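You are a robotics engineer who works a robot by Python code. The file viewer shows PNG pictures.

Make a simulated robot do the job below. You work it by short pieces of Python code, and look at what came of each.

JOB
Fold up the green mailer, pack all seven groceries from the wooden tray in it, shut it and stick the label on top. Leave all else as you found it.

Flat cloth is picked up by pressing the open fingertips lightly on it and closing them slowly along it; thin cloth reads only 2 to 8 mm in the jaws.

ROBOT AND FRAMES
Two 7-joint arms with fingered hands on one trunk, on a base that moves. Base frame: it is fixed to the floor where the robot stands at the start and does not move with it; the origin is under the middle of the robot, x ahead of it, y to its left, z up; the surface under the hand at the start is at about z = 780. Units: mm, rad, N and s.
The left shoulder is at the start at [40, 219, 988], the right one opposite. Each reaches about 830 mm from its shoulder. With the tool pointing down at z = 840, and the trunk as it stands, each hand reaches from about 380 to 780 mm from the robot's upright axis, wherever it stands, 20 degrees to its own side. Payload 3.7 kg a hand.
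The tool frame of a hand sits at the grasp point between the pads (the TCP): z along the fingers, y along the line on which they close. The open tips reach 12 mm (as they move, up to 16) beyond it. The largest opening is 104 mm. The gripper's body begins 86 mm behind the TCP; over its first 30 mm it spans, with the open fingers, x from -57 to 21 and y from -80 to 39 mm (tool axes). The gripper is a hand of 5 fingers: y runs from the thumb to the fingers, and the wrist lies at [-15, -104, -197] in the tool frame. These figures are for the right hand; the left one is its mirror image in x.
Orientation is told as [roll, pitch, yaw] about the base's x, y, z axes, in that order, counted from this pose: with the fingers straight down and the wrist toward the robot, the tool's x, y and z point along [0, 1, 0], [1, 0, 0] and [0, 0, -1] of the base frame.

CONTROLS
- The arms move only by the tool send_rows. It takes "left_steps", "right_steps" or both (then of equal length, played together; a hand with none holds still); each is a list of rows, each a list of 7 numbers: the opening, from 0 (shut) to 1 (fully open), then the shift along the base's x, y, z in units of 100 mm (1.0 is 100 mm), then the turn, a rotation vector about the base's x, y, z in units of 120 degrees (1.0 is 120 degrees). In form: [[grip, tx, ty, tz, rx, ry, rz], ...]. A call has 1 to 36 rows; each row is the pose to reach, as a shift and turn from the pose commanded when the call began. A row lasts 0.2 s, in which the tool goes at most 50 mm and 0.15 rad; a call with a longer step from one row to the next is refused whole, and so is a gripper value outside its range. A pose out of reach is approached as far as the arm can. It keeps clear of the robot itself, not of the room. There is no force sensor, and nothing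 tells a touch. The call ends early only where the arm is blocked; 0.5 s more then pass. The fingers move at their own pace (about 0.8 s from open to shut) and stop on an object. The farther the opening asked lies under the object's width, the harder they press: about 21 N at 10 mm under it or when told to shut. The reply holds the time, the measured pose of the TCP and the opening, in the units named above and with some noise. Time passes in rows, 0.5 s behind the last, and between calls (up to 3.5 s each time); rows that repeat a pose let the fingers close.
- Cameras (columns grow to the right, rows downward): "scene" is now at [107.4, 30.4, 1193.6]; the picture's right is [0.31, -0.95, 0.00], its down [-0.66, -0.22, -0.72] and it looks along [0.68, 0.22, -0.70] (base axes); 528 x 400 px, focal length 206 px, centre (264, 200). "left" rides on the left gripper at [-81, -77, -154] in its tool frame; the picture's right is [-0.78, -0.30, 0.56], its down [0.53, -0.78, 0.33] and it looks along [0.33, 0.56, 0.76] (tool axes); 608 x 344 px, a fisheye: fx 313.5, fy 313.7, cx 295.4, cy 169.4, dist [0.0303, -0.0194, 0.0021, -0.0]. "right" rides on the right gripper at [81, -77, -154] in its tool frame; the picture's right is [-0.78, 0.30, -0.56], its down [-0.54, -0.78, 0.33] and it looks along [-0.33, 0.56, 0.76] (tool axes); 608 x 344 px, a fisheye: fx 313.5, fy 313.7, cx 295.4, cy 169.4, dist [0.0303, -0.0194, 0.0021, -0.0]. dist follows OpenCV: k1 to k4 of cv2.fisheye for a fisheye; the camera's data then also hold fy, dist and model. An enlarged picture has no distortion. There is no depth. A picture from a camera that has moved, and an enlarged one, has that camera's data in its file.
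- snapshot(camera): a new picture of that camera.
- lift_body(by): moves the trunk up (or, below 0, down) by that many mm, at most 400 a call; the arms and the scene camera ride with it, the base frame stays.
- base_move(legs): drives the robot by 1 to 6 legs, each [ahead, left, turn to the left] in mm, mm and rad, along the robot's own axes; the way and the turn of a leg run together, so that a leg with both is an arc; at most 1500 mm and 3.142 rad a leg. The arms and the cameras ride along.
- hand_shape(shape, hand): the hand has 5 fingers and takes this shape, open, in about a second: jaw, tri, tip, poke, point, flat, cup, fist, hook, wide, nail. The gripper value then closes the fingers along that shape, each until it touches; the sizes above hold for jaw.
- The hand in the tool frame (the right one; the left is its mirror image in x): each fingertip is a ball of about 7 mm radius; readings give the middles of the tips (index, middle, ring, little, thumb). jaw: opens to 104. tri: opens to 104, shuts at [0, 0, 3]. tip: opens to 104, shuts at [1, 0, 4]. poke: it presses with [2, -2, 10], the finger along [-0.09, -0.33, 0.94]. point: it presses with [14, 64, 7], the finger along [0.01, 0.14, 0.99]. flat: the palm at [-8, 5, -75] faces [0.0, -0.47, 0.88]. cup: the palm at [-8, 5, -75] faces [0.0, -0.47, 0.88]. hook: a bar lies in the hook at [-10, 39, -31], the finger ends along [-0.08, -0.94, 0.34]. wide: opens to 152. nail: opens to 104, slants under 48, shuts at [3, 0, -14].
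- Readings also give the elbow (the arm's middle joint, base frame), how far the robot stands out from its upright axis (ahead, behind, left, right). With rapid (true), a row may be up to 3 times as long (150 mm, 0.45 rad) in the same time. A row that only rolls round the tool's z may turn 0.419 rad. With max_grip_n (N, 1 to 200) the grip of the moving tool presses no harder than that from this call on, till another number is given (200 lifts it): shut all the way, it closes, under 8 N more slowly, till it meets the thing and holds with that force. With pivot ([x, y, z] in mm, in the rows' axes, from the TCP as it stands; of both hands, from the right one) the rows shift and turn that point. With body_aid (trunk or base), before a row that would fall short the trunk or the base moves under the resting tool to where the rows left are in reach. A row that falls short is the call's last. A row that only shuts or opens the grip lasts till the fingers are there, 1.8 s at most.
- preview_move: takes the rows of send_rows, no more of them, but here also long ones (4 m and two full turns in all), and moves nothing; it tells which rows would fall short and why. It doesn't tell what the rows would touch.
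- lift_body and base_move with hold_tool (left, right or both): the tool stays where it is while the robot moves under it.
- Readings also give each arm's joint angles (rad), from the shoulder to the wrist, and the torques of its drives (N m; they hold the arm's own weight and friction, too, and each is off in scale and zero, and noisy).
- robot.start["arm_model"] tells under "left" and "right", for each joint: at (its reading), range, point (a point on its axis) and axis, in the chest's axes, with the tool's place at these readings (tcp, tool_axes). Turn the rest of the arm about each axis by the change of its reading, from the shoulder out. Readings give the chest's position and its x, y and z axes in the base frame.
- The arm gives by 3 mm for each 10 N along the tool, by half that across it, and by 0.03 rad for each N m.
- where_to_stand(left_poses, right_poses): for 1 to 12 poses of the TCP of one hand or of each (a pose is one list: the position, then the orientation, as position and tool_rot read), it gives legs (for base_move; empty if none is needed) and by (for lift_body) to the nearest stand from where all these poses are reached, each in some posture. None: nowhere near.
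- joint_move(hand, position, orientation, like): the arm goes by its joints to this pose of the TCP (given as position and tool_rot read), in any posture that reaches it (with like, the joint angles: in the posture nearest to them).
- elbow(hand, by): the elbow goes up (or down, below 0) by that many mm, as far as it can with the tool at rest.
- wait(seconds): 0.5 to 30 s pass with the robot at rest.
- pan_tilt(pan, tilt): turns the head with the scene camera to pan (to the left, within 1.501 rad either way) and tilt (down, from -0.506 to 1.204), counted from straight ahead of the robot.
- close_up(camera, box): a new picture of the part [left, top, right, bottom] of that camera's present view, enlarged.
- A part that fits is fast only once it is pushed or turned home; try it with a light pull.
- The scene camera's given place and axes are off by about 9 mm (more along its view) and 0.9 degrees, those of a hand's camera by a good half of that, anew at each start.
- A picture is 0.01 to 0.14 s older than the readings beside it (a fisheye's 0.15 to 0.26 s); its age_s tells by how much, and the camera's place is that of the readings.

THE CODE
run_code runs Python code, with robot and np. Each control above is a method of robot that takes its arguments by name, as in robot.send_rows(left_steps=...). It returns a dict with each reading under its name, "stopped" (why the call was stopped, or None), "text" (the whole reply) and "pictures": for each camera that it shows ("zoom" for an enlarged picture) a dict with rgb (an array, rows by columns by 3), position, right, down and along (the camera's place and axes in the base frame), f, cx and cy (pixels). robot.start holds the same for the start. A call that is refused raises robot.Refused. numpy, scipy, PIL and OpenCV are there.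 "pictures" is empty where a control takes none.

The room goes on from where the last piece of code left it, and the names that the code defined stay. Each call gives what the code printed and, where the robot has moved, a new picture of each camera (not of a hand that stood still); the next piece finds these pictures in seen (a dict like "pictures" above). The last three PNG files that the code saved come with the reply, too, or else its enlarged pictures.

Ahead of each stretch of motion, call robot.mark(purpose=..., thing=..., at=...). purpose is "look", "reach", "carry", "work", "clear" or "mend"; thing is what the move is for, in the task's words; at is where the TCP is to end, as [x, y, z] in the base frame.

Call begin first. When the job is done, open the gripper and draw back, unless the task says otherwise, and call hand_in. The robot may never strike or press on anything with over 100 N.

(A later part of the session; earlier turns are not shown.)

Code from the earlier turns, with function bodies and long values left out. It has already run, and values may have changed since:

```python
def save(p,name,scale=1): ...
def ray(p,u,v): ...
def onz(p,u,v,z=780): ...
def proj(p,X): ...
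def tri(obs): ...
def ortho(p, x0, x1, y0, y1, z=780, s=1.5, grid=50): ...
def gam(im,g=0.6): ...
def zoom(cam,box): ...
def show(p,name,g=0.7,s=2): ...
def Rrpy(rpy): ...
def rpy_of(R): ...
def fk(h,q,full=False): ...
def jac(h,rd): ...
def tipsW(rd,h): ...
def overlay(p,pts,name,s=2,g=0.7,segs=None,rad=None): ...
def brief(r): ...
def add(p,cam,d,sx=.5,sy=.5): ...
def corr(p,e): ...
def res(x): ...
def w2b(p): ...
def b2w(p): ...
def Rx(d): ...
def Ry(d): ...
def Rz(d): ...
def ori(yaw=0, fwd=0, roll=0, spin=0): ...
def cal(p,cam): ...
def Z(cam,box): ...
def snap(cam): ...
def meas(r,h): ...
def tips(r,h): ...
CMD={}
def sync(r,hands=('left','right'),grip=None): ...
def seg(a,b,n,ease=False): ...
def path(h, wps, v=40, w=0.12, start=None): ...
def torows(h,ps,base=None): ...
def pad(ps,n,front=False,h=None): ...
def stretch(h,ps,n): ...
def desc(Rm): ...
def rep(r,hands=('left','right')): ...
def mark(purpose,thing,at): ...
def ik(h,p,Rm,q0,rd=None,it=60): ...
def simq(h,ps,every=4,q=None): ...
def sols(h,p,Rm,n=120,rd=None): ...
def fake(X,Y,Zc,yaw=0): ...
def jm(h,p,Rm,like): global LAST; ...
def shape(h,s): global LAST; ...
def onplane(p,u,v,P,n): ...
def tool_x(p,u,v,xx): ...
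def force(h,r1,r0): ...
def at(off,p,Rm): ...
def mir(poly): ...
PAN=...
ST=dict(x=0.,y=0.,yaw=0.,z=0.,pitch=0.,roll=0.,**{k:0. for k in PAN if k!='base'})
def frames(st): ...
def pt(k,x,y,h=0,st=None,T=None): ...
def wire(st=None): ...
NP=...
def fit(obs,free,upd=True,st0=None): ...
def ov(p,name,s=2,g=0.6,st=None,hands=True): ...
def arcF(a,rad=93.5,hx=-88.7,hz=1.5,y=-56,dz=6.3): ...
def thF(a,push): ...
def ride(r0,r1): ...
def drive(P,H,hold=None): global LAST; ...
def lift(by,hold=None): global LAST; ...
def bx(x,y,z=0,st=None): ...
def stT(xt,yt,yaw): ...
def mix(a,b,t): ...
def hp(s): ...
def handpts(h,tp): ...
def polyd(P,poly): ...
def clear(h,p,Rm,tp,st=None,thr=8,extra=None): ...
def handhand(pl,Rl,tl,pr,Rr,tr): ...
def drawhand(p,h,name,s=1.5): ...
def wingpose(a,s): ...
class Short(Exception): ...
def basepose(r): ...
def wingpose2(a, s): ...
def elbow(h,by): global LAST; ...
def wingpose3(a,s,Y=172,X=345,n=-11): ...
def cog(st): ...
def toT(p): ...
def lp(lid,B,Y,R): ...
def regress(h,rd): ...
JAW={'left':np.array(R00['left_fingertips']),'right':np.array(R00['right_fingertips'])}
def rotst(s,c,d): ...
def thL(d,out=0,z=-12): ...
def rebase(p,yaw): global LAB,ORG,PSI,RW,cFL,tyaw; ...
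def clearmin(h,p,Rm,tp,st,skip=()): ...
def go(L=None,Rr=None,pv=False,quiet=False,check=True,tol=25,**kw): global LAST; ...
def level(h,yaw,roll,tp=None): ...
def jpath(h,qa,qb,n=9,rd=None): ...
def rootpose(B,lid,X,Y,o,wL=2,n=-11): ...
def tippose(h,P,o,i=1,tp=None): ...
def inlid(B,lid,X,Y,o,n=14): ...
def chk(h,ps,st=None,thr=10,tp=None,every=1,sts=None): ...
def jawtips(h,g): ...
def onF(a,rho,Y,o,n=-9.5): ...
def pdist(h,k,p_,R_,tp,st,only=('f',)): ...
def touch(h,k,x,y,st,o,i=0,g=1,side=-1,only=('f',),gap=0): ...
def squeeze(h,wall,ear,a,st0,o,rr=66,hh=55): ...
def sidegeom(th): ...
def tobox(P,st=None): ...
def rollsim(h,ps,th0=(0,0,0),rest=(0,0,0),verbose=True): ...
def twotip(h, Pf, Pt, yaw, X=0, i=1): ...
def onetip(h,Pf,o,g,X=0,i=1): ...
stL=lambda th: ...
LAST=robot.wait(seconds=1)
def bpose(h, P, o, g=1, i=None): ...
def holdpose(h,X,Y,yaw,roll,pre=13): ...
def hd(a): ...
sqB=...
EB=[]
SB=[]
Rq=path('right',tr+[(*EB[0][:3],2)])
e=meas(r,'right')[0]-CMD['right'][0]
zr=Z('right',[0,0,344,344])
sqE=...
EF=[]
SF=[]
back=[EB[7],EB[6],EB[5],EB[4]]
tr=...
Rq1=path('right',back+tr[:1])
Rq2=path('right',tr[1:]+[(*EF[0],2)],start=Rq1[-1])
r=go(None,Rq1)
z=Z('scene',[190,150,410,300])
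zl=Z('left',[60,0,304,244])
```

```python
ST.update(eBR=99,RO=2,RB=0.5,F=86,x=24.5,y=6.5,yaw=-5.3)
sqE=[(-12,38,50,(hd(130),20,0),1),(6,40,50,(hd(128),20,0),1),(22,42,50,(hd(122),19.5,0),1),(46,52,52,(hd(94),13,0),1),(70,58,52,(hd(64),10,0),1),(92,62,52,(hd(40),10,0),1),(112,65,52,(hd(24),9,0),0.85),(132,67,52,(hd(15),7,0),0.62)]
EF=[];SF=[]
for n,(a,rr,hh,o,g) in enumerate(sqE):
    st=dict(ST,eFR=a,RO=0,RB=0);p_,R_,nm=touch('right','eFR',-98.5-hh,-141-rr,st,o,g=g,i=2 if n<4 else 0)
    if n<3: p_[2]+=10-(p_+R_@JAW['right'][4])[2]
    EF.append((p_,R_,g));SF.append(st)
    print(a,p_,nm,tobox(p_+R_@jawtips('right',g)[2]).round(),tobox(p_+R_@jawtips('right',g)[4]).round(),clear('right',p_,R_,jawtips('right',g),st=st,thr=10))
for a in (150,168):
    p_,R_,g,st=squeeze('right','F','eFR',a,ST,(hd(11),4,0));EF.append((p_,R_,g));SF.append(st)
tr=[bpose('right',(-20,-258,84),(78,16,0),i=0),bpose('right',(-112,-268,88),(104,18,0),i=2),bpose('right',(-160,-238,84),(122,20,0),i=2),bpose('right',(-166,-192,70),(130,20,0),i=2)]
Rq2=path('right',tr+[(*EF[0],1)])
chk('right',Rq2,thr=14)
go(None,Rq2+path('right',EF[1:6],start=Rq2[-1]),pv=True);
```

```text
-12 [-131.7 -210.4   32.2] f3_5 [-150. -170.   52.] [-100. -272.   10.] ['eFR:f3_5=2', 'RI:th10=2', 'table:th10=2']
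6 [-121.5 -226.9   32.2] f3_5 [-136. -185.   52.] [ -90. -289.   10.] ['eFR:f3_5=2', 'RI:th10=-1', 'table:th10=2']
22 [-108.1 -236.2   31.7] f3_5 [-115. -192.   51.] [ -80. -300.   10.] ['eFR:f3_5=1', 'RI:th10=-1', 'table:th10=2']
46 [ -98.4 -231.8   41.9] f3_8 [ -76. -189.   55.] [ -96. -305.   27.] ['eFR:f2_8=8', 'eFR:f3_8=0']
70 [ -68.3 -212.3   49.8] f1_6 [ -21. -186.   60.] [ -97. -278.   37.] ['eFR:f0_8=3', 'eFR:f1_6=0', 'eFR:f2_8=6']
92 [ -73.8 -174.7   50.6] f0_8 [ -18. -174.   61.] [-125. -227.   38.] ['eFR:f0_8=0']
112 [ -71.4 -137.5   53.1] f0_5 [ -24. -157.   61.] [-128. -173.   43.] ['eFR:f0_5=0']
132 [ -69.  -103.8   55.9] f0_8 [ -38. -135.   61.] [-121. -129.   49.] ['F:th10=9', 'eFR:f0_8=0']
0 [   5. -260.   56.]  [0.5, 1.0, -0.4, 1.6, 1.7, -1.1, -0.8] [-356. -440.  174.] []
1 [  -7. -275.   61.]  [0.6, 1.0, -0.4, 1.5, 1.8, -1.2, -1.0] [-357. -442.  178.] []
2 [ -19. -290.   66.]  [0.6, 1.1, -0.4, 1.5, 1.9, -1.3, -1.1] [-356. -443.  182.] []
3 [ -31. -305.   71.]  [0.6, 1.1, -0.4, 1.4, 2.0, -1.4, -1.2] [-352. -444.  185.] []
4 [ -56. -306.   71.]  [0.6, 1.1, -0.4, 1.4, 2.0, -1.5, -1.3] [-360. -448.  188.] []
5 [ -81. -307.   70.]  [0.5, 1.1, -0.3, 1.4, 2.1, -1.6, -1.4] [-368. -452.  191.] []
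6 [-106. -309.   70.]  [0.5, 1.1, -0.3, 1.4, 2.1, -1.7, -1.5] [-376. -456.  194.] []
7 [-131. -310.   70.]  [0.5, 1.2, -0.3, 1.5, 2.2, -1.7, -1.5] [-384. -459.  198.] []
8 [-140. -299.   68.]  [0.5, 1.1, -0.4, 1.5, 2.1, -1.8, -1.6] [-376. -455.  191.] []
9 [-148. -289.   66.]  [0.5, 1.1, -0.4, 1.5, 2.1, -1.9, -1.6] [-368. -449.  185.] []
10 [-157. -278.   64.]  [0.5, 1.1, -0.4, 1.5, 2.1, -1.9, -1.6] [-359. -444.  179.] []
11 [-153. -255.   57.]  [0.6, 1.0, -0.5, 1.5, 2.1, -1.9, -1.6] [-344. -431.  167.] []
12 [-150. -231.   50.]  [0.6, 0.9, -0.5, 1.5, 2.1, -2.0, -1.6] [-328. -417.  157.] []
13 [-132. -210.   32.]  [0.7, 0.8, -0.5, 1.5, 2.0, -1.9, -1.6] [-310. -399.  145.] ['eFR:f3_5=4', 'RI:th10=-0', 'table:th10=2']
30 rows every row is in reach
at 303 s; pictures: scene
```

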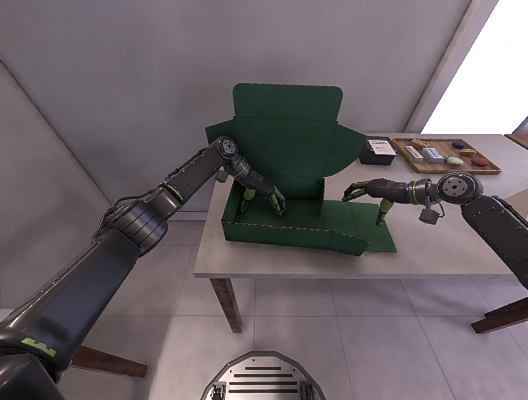

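```python
for o in [(126,18,-15),(128,18,-22),(132,16,-18)]:
    for a in (-12,0,20):
        st=dict(ST,eFR=a,RO=0,RB=0);p_,R_,nm=touch('right','eFR',-98.5-52,-141-42,st,(hd(o[0]),o[1],o[2]),i=2)
        p_[2]+=10-(p_+R_@JAW['right'][4])[2]
        q,e,el=ik('right',p_,R_,[0.7,0.8,-0.5,1.5,2.0,-1.9,-1.6])
        print(o,a,nm,tobox(p_+R_@JAW['right'][2]).round(),tobox(p_+R_@JAW['right'][4]).round(),np.round(q,1),clear('right',p_,R_,JAW['right'],st=st,thr=6))
```

```text
(126, 18, -15) -12 f3_6 [-139. -176.   54.] [ -87. -277.   10.] [ 0.5  0.9 -0.4  1.6  2.  -1.8 -1.8] ['eFR:f3_6=1', 'RI:th10=-1', 'table:th10=2']
(126, 18, -15) 0 f3_6 [-129. -183.   54.] [ -77. -283.   10.] [ 0.5  0.9 -0.4  1.5  2.  -1.8 -1.8] ['eFR:f3_6=1', 'RI:th10=-1', 'table:th10=2']
(126, 18, -15) 20 f3_6 [-109. -188.   54.] [ -57. -289.   10.] [ 0.6  0.9 -0.4  1.4  2.  -1.8 -1.9] ['eFR:f3_7=0', 'RI:th10=-1', 'table:th10=2']
(128, 18, -22) -12 f3_6 [-136. -177.   56.] [ -76. -272.   10.] [ 0.5  0.9 -0.4  1.6  2.  -1.8 -1.9] ['eFR:f3_7=2', 'RI:th10=-1', 'table:th10=2']
(128, 18, -22) 0 f3_6 [-126. -183.   56.] [ -66. -278.   10.] [ 0.5  0.9 -0.4  1.5  2.  -1.8 -2. ] ['eFR:f3_7=1', 'RI:th10=-1', 'table:th10=2']
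(128, 18, -22) 20 f3_8 [-106. -187.   56.] [ -46. -282.   10.] [ 0.6  0.9 -0.4  1.4  2.  -1.8 -2. ] ['eFR:f3_8=-0', 'RI:th10=-1', 'table:th10=2']
(132, 16, -18) -12 f3_6 [-137. -176.   52.] [ -73. -271.   10.] [ 0.6  0.9 -0.4  1.5  2.  -1.8 -1.9] ['eFR:f3_6=0', 'RI:th10=-1', 'table:th10=2']
(132, 16, -18) 0 f3_6 [-128. -183.   52.] [ -64. -278.   10.] [ 0.6  0.9 -0.4  1.5  1.9 -1.9 -1.9] ['eFR:f3_6=0', 'RI:th10=-1', 'table:th10=2']
(132, 16, -18) 20 f3_7 [-108. -188.   52.] [ -44. -282.   10.] [ 0.7  0.8 -0.5  1.4  1.9 -1.9 -2. ] ['eFR:f3_6=-0', 'RI:th10=-1', 'table:th10=2']
at 303 s; pictures: none, as the robot has not moved
```

```python
sqE=[(-12,42,52,(hd(124),18,-22),1),(5,42,52,(hd(122),18,-22),1),(22,44,52,(hd(116),18,-20),1),(46,52,52,(hd(90),13,-10),1),(70,58,52,(hd(63),10,-2),1),(92,62,52,(hd(40),10,0),1),(112,65,52,(hd(24),9,0),0.85),(132,67,52,(hd(15),7,0),0.62)]
EF=[];SF=[]
for n,(a,rr,hh,o,g) in enumerate(sqE):
    st=dict(ST,eFR=a,RO=0,RB=0);p_,R_,nm=touch('right','eFR',-98.5-hh,-141-rr,st,o,g=g,i=2 if n<4 else 0)
    if n<3: p_[2]+=10-(p_+R_@JAW['right'][4])[2]
    EF.append((p_,R_,g));SF.append(st)
    print(a,nm,tobox(p_+R_@jawtips('right',g)[2]).round(),tobox(p_+R_@jawtips('right',g)[4]).round())
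for a in (150,168):
    p_,R_,g,st=squeeze('right','F','eFR',a,ST,(hd(11),4,0));EF.append((p_,R_,g));SF.append(st)
tr=[bpose('right',(-20,-258,84),(78,16,-4),i=0),bpose('right',(-108,-268,88),(102,18,-14),i=2),bpose('right',(-152,-238,86),(118,18,-20),i=2),bpose('right',(-148,-186,72),(124,18,-22),i=2)]
Rq2=path('right',tr+[(*EF[0],1)])
chk('right',Rq2,thr=12,every=2)
mark('reach','front-right ear of the mailer',Rq2[-1][0])
r=go(None,Rq2,quiet=True)
mark('work','front-right ear of the mailer',EF[-1][0])
r=go(None,path('right',[(*EF[1],2),(*EF[2],1)]))
e=meas(r,'right')[0]-CMD['right'][0]
zl=Z('left',[150,0,400,200]);ov(zl,'a.png',1.6,0.6,st=SF[2])
z=Z('scene',[280,190,420,290]); ov(z,'b.png',2,0.7,st=SF[2])
if np.linalg.norm(e[:2])<4:
    r=go(None,path('right',EF[3:8]+[(*EF[8],2),(*EF[9],2),(None,None,0.05,2)]),max_grip_n=8)
    zl=Z('left',[200,0,450,200]);ov(zl,'c.png',1.6,0.6,st=SF[-1])
```

```text
-12 f3_6 [-135. -177.   56.] [ -83. -276.   10.]
5 f3_6 [-119. -185.   56.] [ -70. -286.   10.]
22 f3_8 [-103. -189.   56.] [ -66. -295.   10.]
46 f3_8 [ -74. -187.   55.] [ -97. -301.   22.]
70 f1_6 [ -22. -187.   61.] [ -99. -278.   38.]
92 f0_8 [ -18. -174.   61.] [-125. -227.   38.]
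112 f0_5 [ -24. -157.   61.] [-128. -173.   43.]
132 f0_8 [ -38. -135.   61.] [-121. -129.   49.]
0 [   5. -260.   56.]  [0.5, 1.0, -0.4, 1.6, 1.7, -1.1, -0.8] [-358. -441.  174.] []
2 [ -18. -290.   66.]  [0.5, 1.1, -0.4, 1.5, 1.9, -1.3, -1.1] [-363. -446.  182.] []
4 [ -54. -306.   69.]  [0.5, 1.1, -0.3, 1.5, 2.0, -1.4, -1.4] [-378. -454.  189.] []
6 [-100. -308.   65.]  [0.3, 1.2, -0.2, 1.6, 2.2, -1.5, -1.6] [-407. -466.  200.] []
8 [-131. -298.   62.]  [0.2, 1.2, -0.2, 1.6, 2.2, -1.5, -1.8] [-419. -468.  203.] []
10 [-146. -276.   59.]  [0.2, 1.2, -0.2, 1.7, 2.2, -1.6, -1.9] [-412. -463.  191.] []
12 [-130. -224.   45.]  [0.4, 1.0, -0.3, 1.7, 2.1, -1.7, -1.9] [-378. -439.  158.] ['RI:th10=10']
13 [-117. -216.   29.]  [0.4, 1.0, -0.4, 1.6, 2.0, -1.7, -1.9] [-366. -428.  147.] ['eFR:f3_7=4', 'RI:th10=-6', 'table:th10=2']
t 308.3 stopped None
 right p [ -94.7 -231.1   28.8] err [-0.3  0.6 -0.2] yfr [110.8  18.2 -20.2] w 99.0 jaw q [0.43, 0.98, -0.34, 1.55, 2.03, -1.61, -1.86] elb [-365. -427.  151.]
t 318.6 stopped None
 right p [-80.  -71.9  60.1] err [-1.7 -0.3 -0.5] yfr [ 5.5  3.8 -0.1] w 18.1 jaw q [0.57, 0.54, -0.7, 2.33, 0.36, -1.8, 0.83] elb [-291. -319.   82.]
at 319 s; pictures: scene, right, a.png, b.png, c.png
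```

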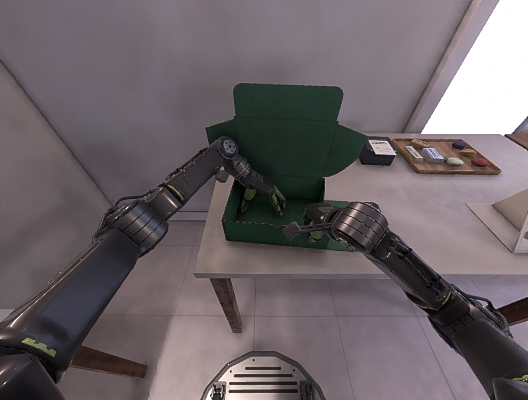

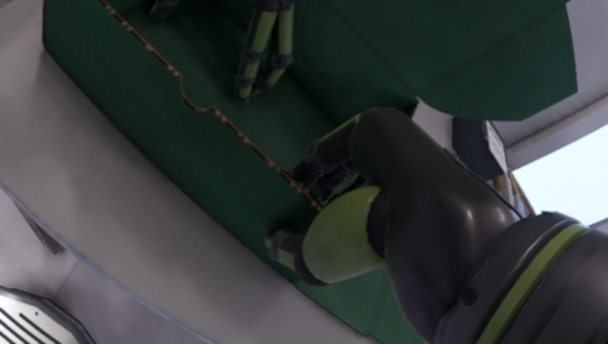

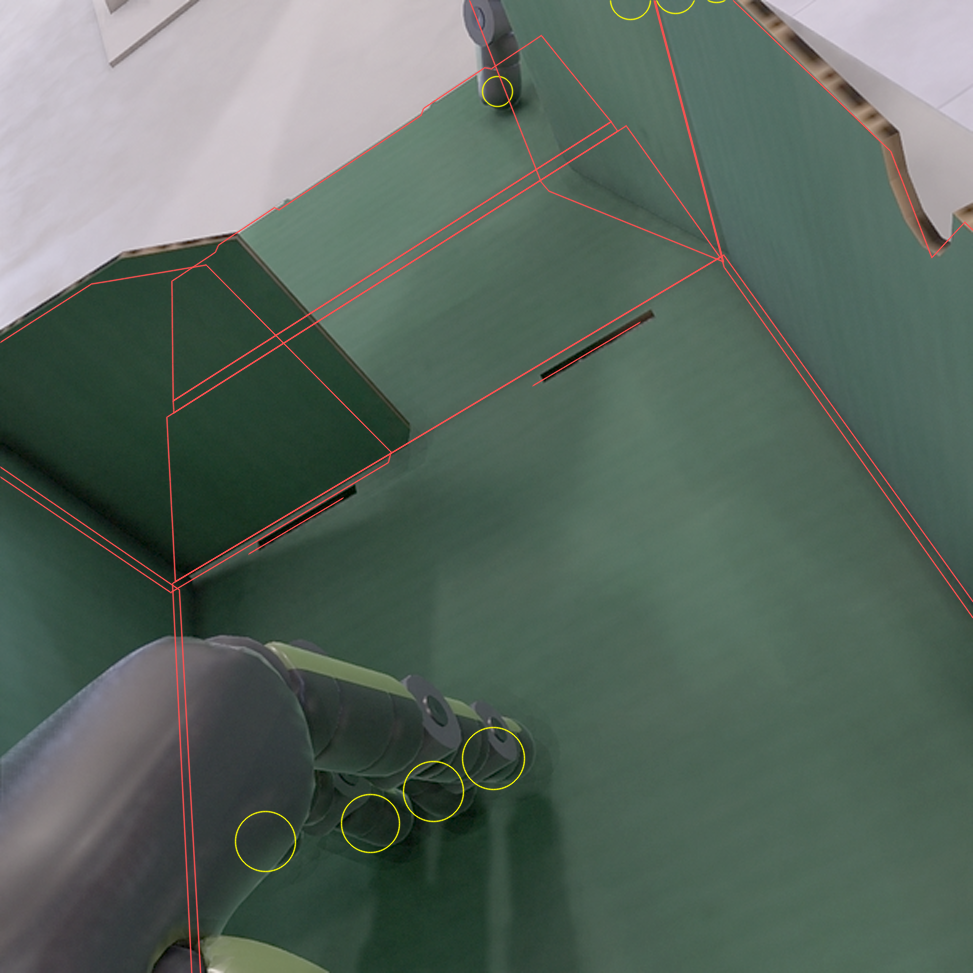

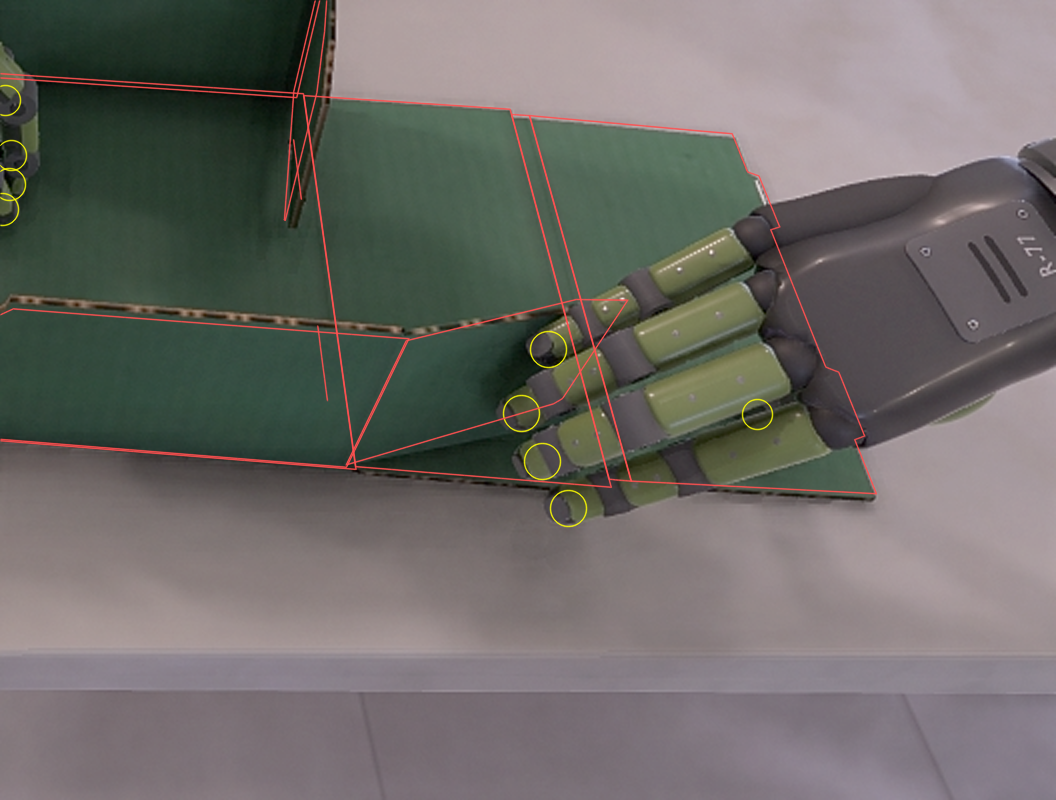

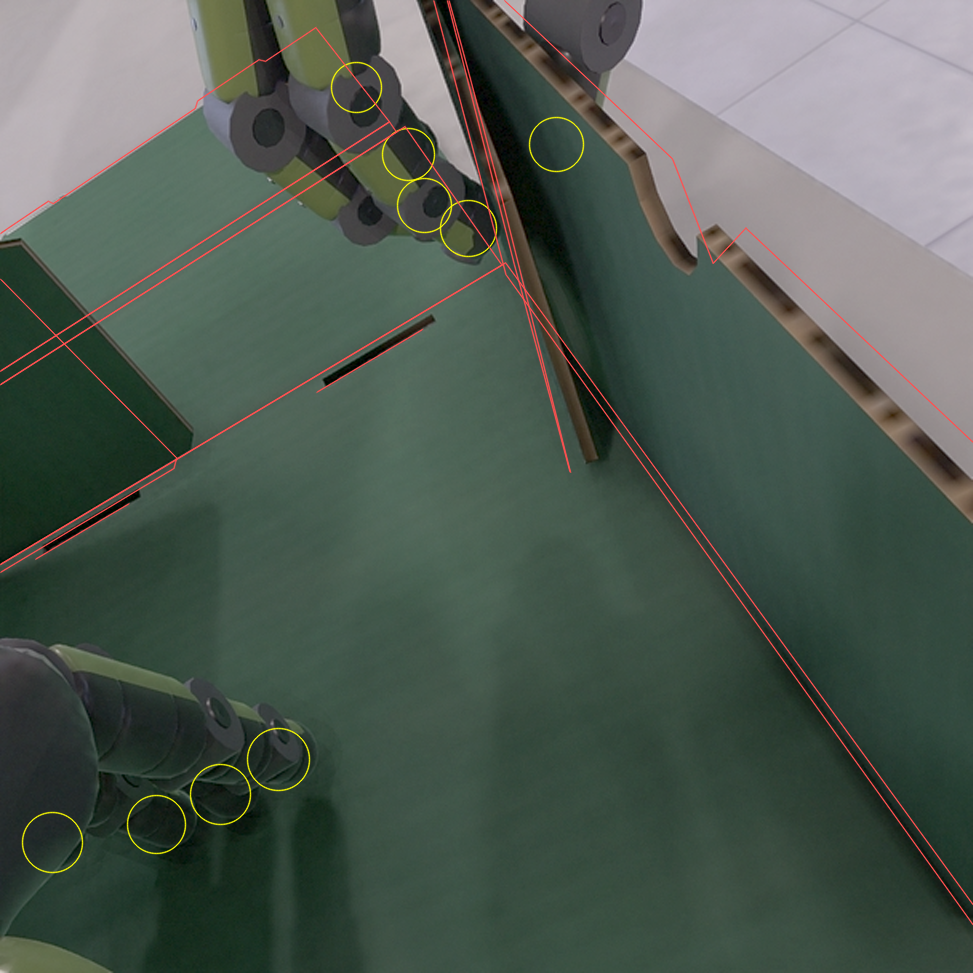

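```python
D=np.array([-85,0,0.])
Lq=path('left',[(CMD['left'][0]+[3,-2,8],None,1,1),(CMD['left'][0]+D+[3,-2,8],None,1,5),(CMD['left'][0]+D,None,1,1)])
Rq=path('right',[(None,None,None,1),(CMD['right'][0]+D,None,None,5),(None,None,None,1)])
print(go(Lq,Rq,pv=True)['text'][:40])
mark('carry','mailer',Rq[-1][0])
r=go(Lq,Rq)
z=Z('scene',[190,130,450,320]); ov(z,'a.png',2,0.7,st=dict(ST,x=ST['x']-85,eFR=170))
```

```text
7 rows right hand would fall short: row 5, 6, 7 (row 5: joint 4 at its end (1 is at the shoulder); short by 12.0 mm and 0.0 rad; the last pose is in reach with the trunk moved by 100.0 mm; with body_aid the robot looks for a place from which the rows are in reach)

right hand would fall short: row 5, 6, 7
Traceback (most recent call last):
  File "code160", line 6, in <module>
    r=go(Lq,Rq)
  File "code101", line 14, in go
    if 'fall short' in t and 'no row' not in t.lower(): raise Short(t)
                                                        ^^^^^^^^^^^^^^
Short: right hand would fall short: row 5, 6, 7 (row 5: joint 4 at its end (1 is at the shoulder); short by 12.0 mm and 0.0 rad; the last pose is in reach with the trunk moved by 100.0 mm; with body_aid the robot looks for a place from which the rows are in reach)
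left fingertips at the last pose, as now bent (base frame): [[429.0, 344.0, 781.0], [445.0, 337.0, 777.0], [461.0, 332.0, 777.0], [480.0, 330.0, 793.0], [466.0, 454.0, 778.0]]
right fingertips at the last pose, as now bent (base frame): [[328.0, 296.0, 838.0], [328.0, 279.0, 839.0], [321.0, 263.0, 841.0], [321.0, 248.0, 853.0], [303.0, 293.0, 838.0]]
at 321 s; pictures: scene, right
```

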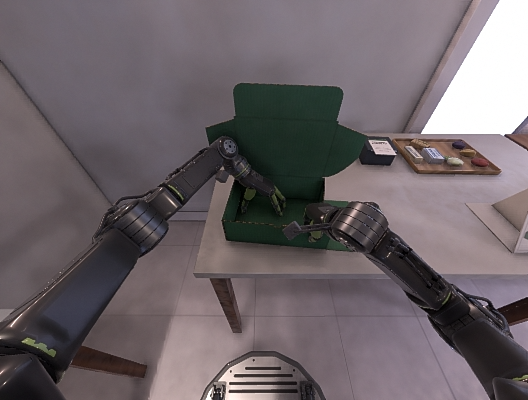

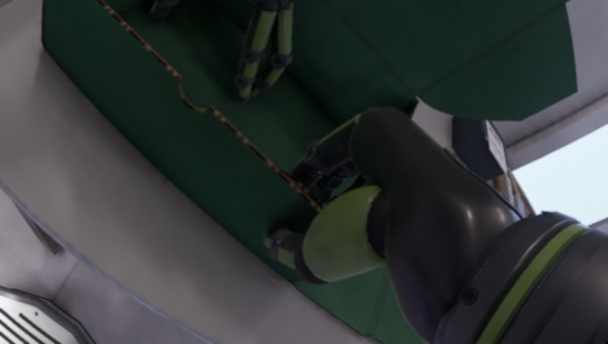

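```python
def rigid(w,c,dyaw,D): return [np.array(c)+Rz(dyaw)@(w[0]-c)+D,Rz(dyaw)@w[1],w[2]]
c=CMD['right'][0]*[1,1,0];D=np.array([-48,0,0.]);dy=-9
L0=[CMD['left'][0]+[3,-2,8],CMD['left'][1],1]
Lq=path('left',[(*L0,1),(*rigid(L0,c,dy,D),4),(*rigid(CMD['left'],c,dy,D),1)])
Rq=path('right',[(None,None,None,1),(*rigid(CMD['right'],c,dy,D),4),(None,None,None,1)])
mark('carry','mailer',Rq[-1][0])
r=go(Lq,Rq)
b=rigid([np.array([ST['x'],ST['y'],0]),np.eye(3),0],c,dy,D)[0]
EF=[rigid(e,c,dy,D) for e in EF]
ST.update(x=b[0],y=b[1],yaw=ST['yaw']+dy)
Rq=path('right',[(*EF[8][:2],0.5,2),(*EF[7][:2],0.75,1),(*EF[6][:2],0.95,1),(*EF[5][:3],1),(EF[4][0]+[-5,-10,4],ori(hd(45),10,0),1,1)])
mark('clear','front-right ear of the mailer',Rq[-1][0])
r=go(None,Rq,max_grip_n=200)
ST.update(eFR=98,RO=1,RB=0.5)
z=Z('scene',[190,130,450,320]); ov(z,'a.png',2,0.7)
zl=Z('left',[130,0,430,300]);ov(zl,'c.png',1.6,0.6)
zr=snap('right');ov(zr,'b.png',2,0.6)
```

```text
t 322.7 stopped None
 left p [13.6 36.  14.8] err [ 5.4 -1.4 13. ] yfr [-104.1    2.3  -10.5] w 92.3 jaw q [1.16, 0.09, -1.01, 0.83, 1.62, -1.54, -1.14] elb [-162.  284.  194.]
 right p [-126.   -71.4   60.1] err [ 0.3  0.3 -0.5] yfr [-3.3  4.3  0.2] w 11.2 jaw q [0.57, 0.52, -0.82, 2.48, 0.23, -2.0, 1.06] elb [-299. -313.   81.]
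Traceback (most recent call last):
  File "code161", line 13, in <module>
    r=go(None,Rq,max_grip_n=200)
  File "code101", line 14, in go
    if 'fall short' in t and 'no row' not in t.lower(): raise Short(t)
                                                        ^^^^^^^^^^^^^^
Short: right hand would fall short: row 3, 4, 5, 6, 7, 8 (row 3: joint 4 at its end (1 is at the shoulder); short by 5.0 mm and 0.017 rad; another posture of the arm reaches the last pose; with body_aid the robot looks for a place from which the rows are in reach)
right fingertips at the last pose, as now bent (base frame): [[317.0, 151.0, 832.0], [321.0, 135.0, 833.0], [322.0, 118.0, 836.0], [328.0, 104.0, 848.0], [296.0, 138.0, 831.0]]
at 323 s; pictures: scene, right, left
```

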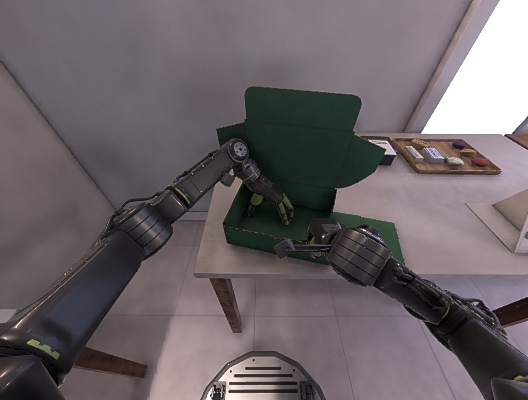

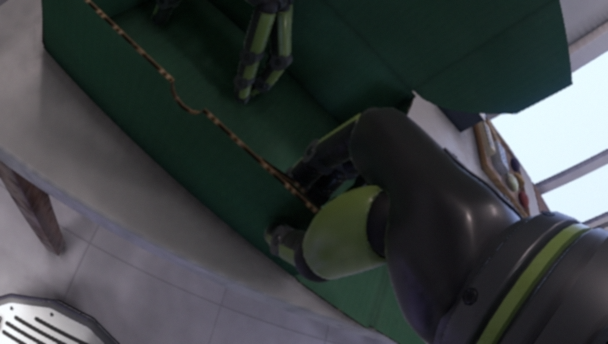

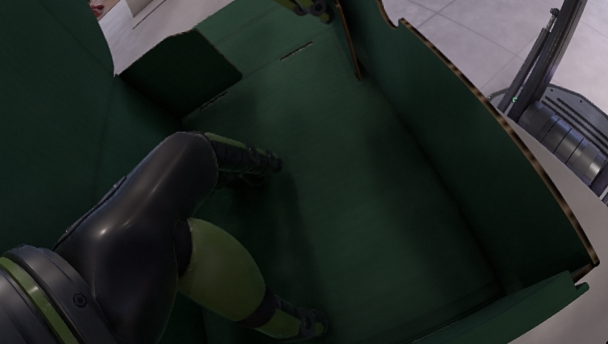

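```python
p0=tobox(CMD['right'][0]);print(p0)
Rw=[(bx(p0[0]+18,p0[1]+2,p0[2]),None,0.5,2),(bx(p0[0]+33,p0[1]+4,p0[2]+8),ori(hd(12),4,0),0.8,2),(bx(p0[0]+46,p0[1]+0,112),ori(hd(16),2,0),0.8,2),(bx(-40,-170,115),ori(hd(36),3,0),0.7,3),(bx(-55,-255,95),ori(hd(50),12,0),0.62,3)]
Rq=path('right',Rw);ST.update(eFR=104,RO=1,RB=0.5)
chk('right',Rq,thr=12)
mark('clear','front-right ear of the mailer',Rq[-1][0])
r=go(None,Rq,max_grip_n=200)
z=Z('scene',[190,130,450,320]); ov(z,'a.png',2,0.7)
zl=Z('left',[130,0,430,300]);ov(zl,'c.png',1.6,0.6)
zr=snap('right');ov(zr,'b.png',2,0.6)
```

```text
[-95.1 -87.3  60.6]
0 [-117.  -73.   61.]  [0.6, 0.5, -0.8, 2.4, 0.3, -2.0, 1.1] [-290. -317.   84.] ['F:th10=-4', 'eFR:f2_5=10', 'eFR:f3_7=-4']
1 [-108.  -74.   61.]  [0.6, 0.5, -0.8, 2.4, 0.3, -2.0, 1.0] [-288. -318.   86.] ['F:th10=-2', 'eFR:f2_6=8', 'eFR:f3_7=-6']
2 [-101.  -75.   65.]  [0.6, 0.5, -0.8, 2.4, 0.3, -1.9, 1.0] [-284. -318.   90.] ['F:th10=-2', 'eFR:f2_7=8', 'eFR:f3_8=-6']
3 [-93. -76.  69.]  [0.6, 0.5, -0.8, 2.4, 0.3, -1.9, 1.0] [-281. -319.   93.] ['F:th10=-3', 'eFR:f2_8=11', 'eFR:f3_8=5']
4 [-87. -79.  90.]  [0.7, 0.5, -0.7, 2.4, 0.4, -2.0, 1.0] [-267. -317.  103.] ['F:th10=-8']
5 [-82. -83. 112.]  [0.8, 0.5, -0.7, 2.3, 0.5, -2.0, 1.0] [-252. -323.  123.] ['F:th10=10']
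6 [ -86. -110.  113.]  [0.7, 0.7, -0.6, 2.4, 0.7, -1.8, 0.8] [-280. -360.  129.] ['eFR:th10=10']
7 [ -89. -138.  114.]  [0.6, 0.8, -0.5, 2.4, 0.8, -1.7, 0.7] [-311. -394.  140.] []
8 [ -93. -165.  115.]  [0.5, 1.0, -0.3, 2.4, 1.0, -1.5, 0.5] [-346. -424.  157.] []
9 [-105. -192.  108.]  [0.3, 1.1, -0.2, 2.4, 1.1, -1.3, 0.4] [-400. -454.  181.] []
10 [-117. -218.  102.]  [-0.1, 1.3, 0.2, 2.4, 1.2, -1.0, 0.2] [-452. -471.  212.] []
11 [-129. -244.   95.]  [-0.4, 1.1, 0.5, 2.3, 1.4, -1.0, -0.1] [-492. -461.  189.] []
t 326.9 stopped None
 right p [-127.3 -243.3   94.8] err [ 1.5  0.7 -0.2] yfr [35.8 12.  -0.1] w 64.2 jaw q [0.17, 1.9, -0.55, 2.31, 1.6, -0.23, -0.03] elb [-454. -469.  404.]
at 328 s; pictures: scene, right, left, a.png, c.png, b.png
```

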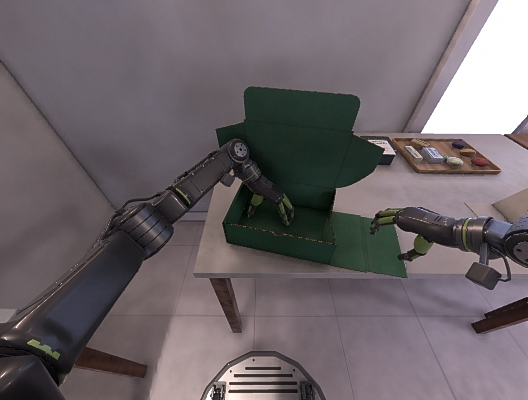

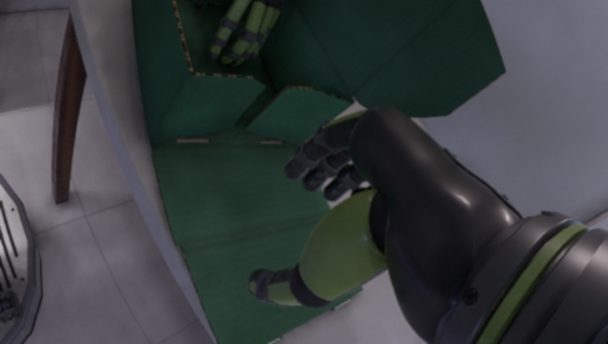

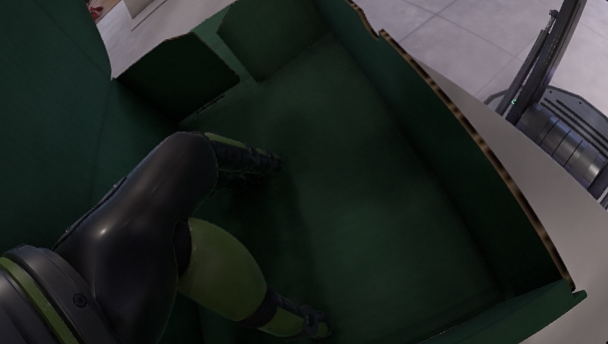

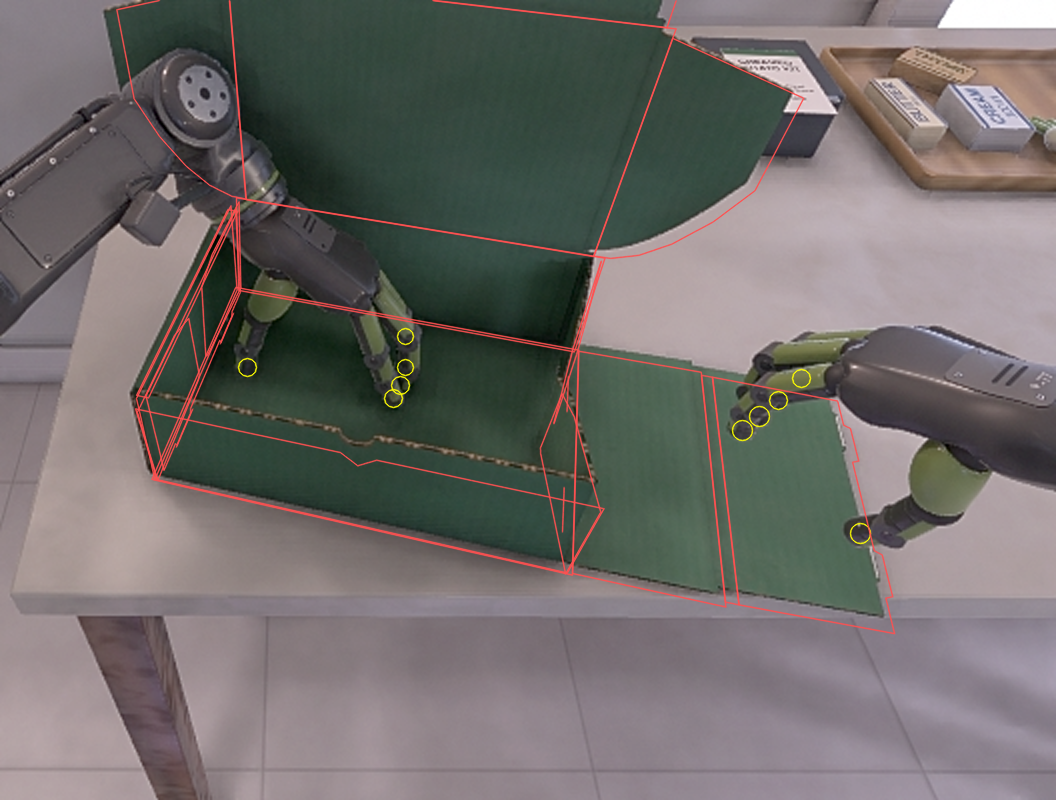

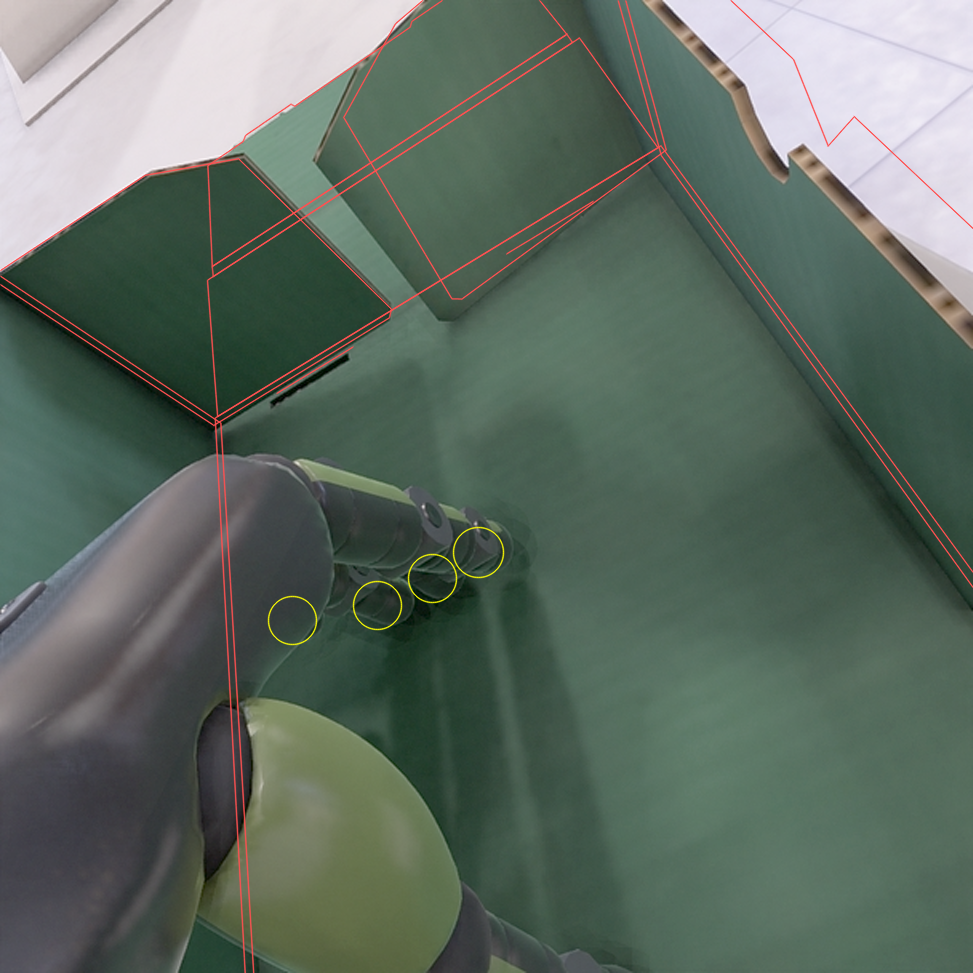

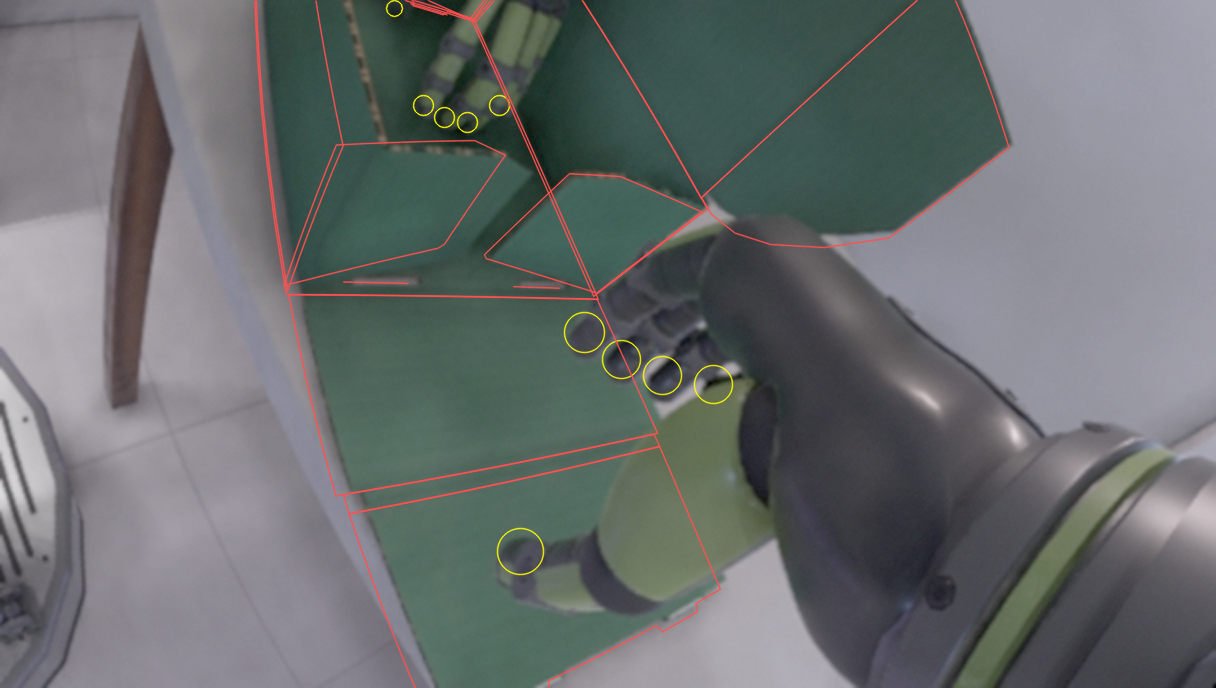

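```python
ST.update(F=90,eFR=108)
fit([(z,2,{'RIf':(884,615),'ROf':(727,592),'ROb':(699,362),'FWr':(596,481),'FWl':(137,393),'FLc':(155,478),'FRc':(570,562),'notchL':(339,430),'notchR':(375,438),'wR2':(793,94),'wL2':(105,10),'lidRc':(592,250),'lidRf':(665,27)}),(zr,2,{'sRFn':(357,281),'sRFf':(417,282),'sRBn':(520,284),'sRBf':(563,285),'FRc':(303,295),'RIb':(726,580),'FWr':(384,147),'eFR1':(533,171),'eBR1':(571,174),'eBR0':(487,257),'wR2':(1012,144)}),(zl,1.6,{'eFR0':(444,320),'eFR1':(315,160),'eBR0':(393,313),'eBR1':(244,155),'eBR2':(152,172),'sRBn':(348,356),'sRBf':(271,403),'notchR':(744,86),'notchL':(797,150)})],['x','y','yaw','RO','RB','eBR','eFR','F','B','lid'])
print(pt('RI',-91,-333.7),pt('RI',-92.5,-290),pt('RO',-97,-237))
z2=Z('scene',[370,250,420,290]); ov(z2,'a.png',2,0.6)
zr2=Z('right',[130,220,254,344]); ov(zr2,'b.png',1.6,0.6)
```

```text
{'x': -8.4, 'y': -9.2, 'yaw': -13.4, 'RO': 3.7, 'RB': -5.1, 'eBR': 94.6, 'eFR': 100.2, 'F': 90.9, 'B': 86.2, 'lid': 7.3} res {'RIf': 4.9, 'ROf': 1.4, 'ROb': 2.6, 'FWr': 2.5, 'FWl': 2.8, 'FLc': 0.3, 'FRc': 4.7, 'notchL': 1.9, 'notchR': 3.3, 'wR2': 3.6, 'wL2': 2.8, 'lidRc': 4.1, 'lidRf': 2.6, 'sRFn': 2.6, 'sRFf': 0.9, 'sRBn': 2.8, 'sRBf': 2.8, 'RIb': 1.3, 'eFR1': 1.4, 'eBR1': 2.9, 'eBR0': 3.7, 'eFR0': 0.9, 'eBR2': 3.1}
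[-174.3 -312.5    6.7] [-165.7 -269.6    7.7] [-157.7 -216.9    9. ]
at 331 s; pictures: a.png, b.png
```

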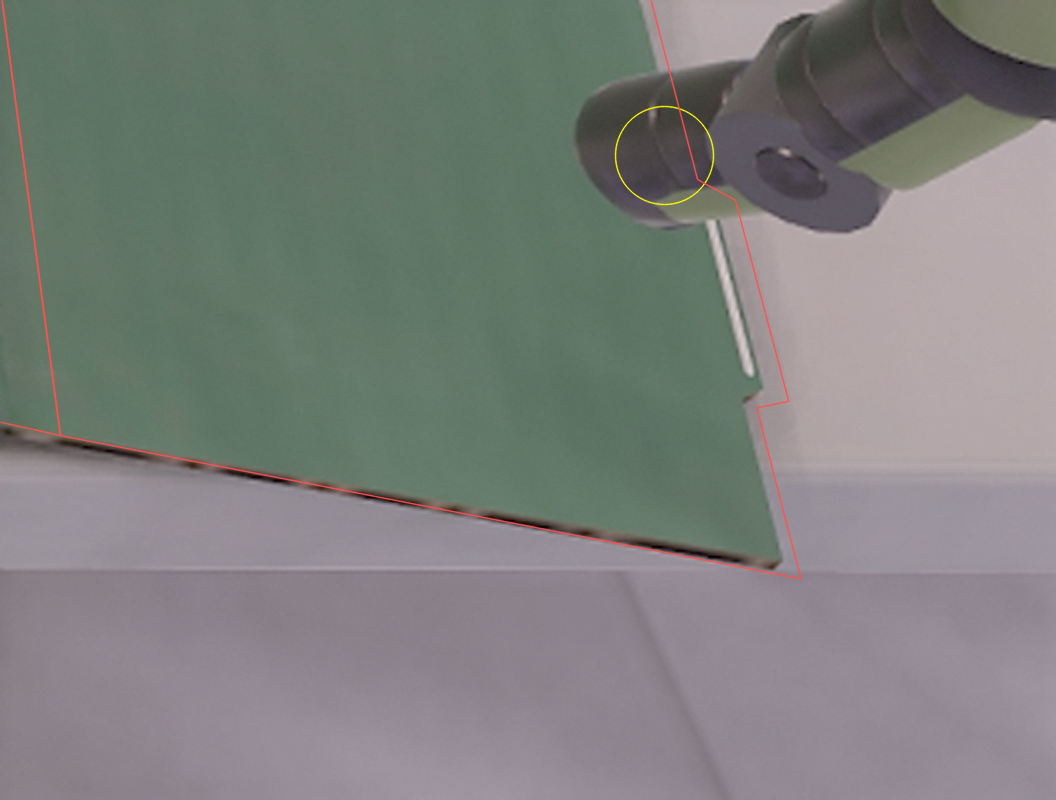

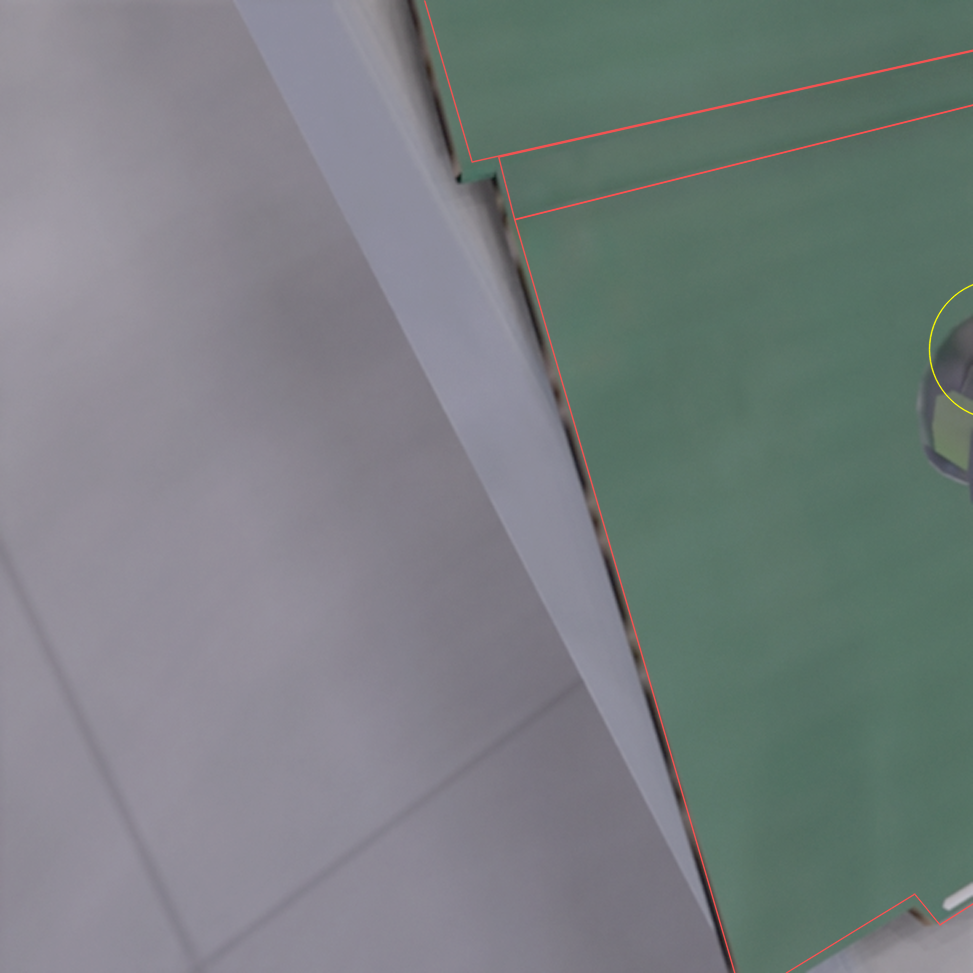

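```python
import inspect
print(PAN.keys()); print({k:(v[0],v[3]) for k,v in PAN.items()})
print(list(NP.keys()))
ps=snap('scene');pr=snap('right');pl=snap('left')
ov(ps,'s.png');ov(pr,'r.png');ov(pl,'l.png')
```

```text
dict_keys(['base', 'F', 'B', 'eFL', 'eFR', 'eBL', 'eBR', 'lid', 'wL', 'wR', 'flap', 'LO', 'LB', 'LI', 'RO', 'RB', 'RI'])
{'base': (None, [(-98.5, 144), (98.5, 144), (98.5, -144), (-98.5, -144)]), 'F': ('base', [(-98.5, 141), (-189.2, 141), (-189.2, 11), (-178, 0), (-189.2, -11), (-189.2, -141), (-98.5, -141)]), 'B': ('base', [(98.5, 141), (192.5, 141), (192.5, -141), (98.5, -141)]), 'eFL': ('F', [(-100.5, 141), (-100.5, 229), (-103, 232), (-171.6, 232), (-183.2, 207), (-188, 141)]), 'eFR': ('F', [(-100.5, -141), (-100.5, -229), (-103, -232), (-171.6, -232), (-183.2, -207), (-188, -141)]), 'eBL': ('B', [(100.5, 141), (100.5, 229), (103, 232), (171.6, 232), (183.2, 207), (188, 141)]), 'eBR': ('B', [(100.5, -141), (100.5, -229), (103, -232), (171.6, -232), (183.2, -207), (188, -141)]), 'lid': ('B', [(192.5, 133), (378, 133), (378, -133), (192.5, -133)]), 'wL': ('lid', [(193, 133), (193, 145), (200, 163), (215, 181), (240, 200), (271, 215.4), (342.5, 215.4), (372, 133)]), 'wR': ('lid', [(193, -133), (193, -145), (200, -163), (215, -181), (240, -200), (271, -215.4), (342.5, -215.4), (372, -133)]), 'flap': ('lid', [(378, 128), (440, 128), (452, 124), (457.5, 112), (457.5, -112), (452, -124), (440, -128), (378, -128)]), 'LO': ('base', [(-97.3, 144), (-97.3, 237), (97.3, 237), (97.3, 144)]), 'LB': ('LO', [(-94, 237), (-94, 245), (94, 245), (94, 237)]), 'LI': ('LB', [(-94, 245), (-91, 333.7), (-68, 333.7), (-66, 338), (-37, 338), (-35, 333.7), (35, 333.7), (37, 338), (66, 338), (68, 333.7), (91, 333.7), (94, 245)]), 'RO': ('base', [(-97.3, -144), (-97.3, -237), (97.3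, -237), (97.3, -144)]), 'RB': ('RO', [(-94, -237), (-94, -245), (94, -245), (94, -237)]), 'RI': ('RB', [(-94, -245), (-91, -333.7), (-68, -333.7), (-66, -338), (-37, -338), (-35, -333.7), (35, -333.7), (37, -338), (66, -338), (68, -333.7), (91, -333.7), (94, -245)])}
['sLBf', 'sLBn', 'sLFf', 'sLFn', 'sRBf', 'sRBn', 'sRFf', 'sRFn', 'FLc', 'FRc', 'BLc', 'BRc', 'FWl', 'FWr', 'notchL', 'notchR', 'BWl', 'BWr', 'lidLc', 'lidRc', 'lidLf', 'lidRf', 'flapL', 'flapR', 'eFL1', 'eFL2', 'eFL0', 'eBL1', 'eBL2', 'eBL0', 'LOb', 'LOf', 'LIb', 'LIf', 'wL1', 'wL2', 'eFR1', 'eFR2', 'eFR0', 'eBR1', 'eBR2', 'eBR0', 'ROb', 'ROf', 'RIb', 'RIf', 'wR1', 'wR2', 'tLFn', 'tLFf', 'tLBn', 'tLBf', 'LIhf', 'LIhb', 'tRFn', 'tRFf', 'tRBn', 'tRBf']
at 333 s; pictures: s.png, r.png, l.png
```

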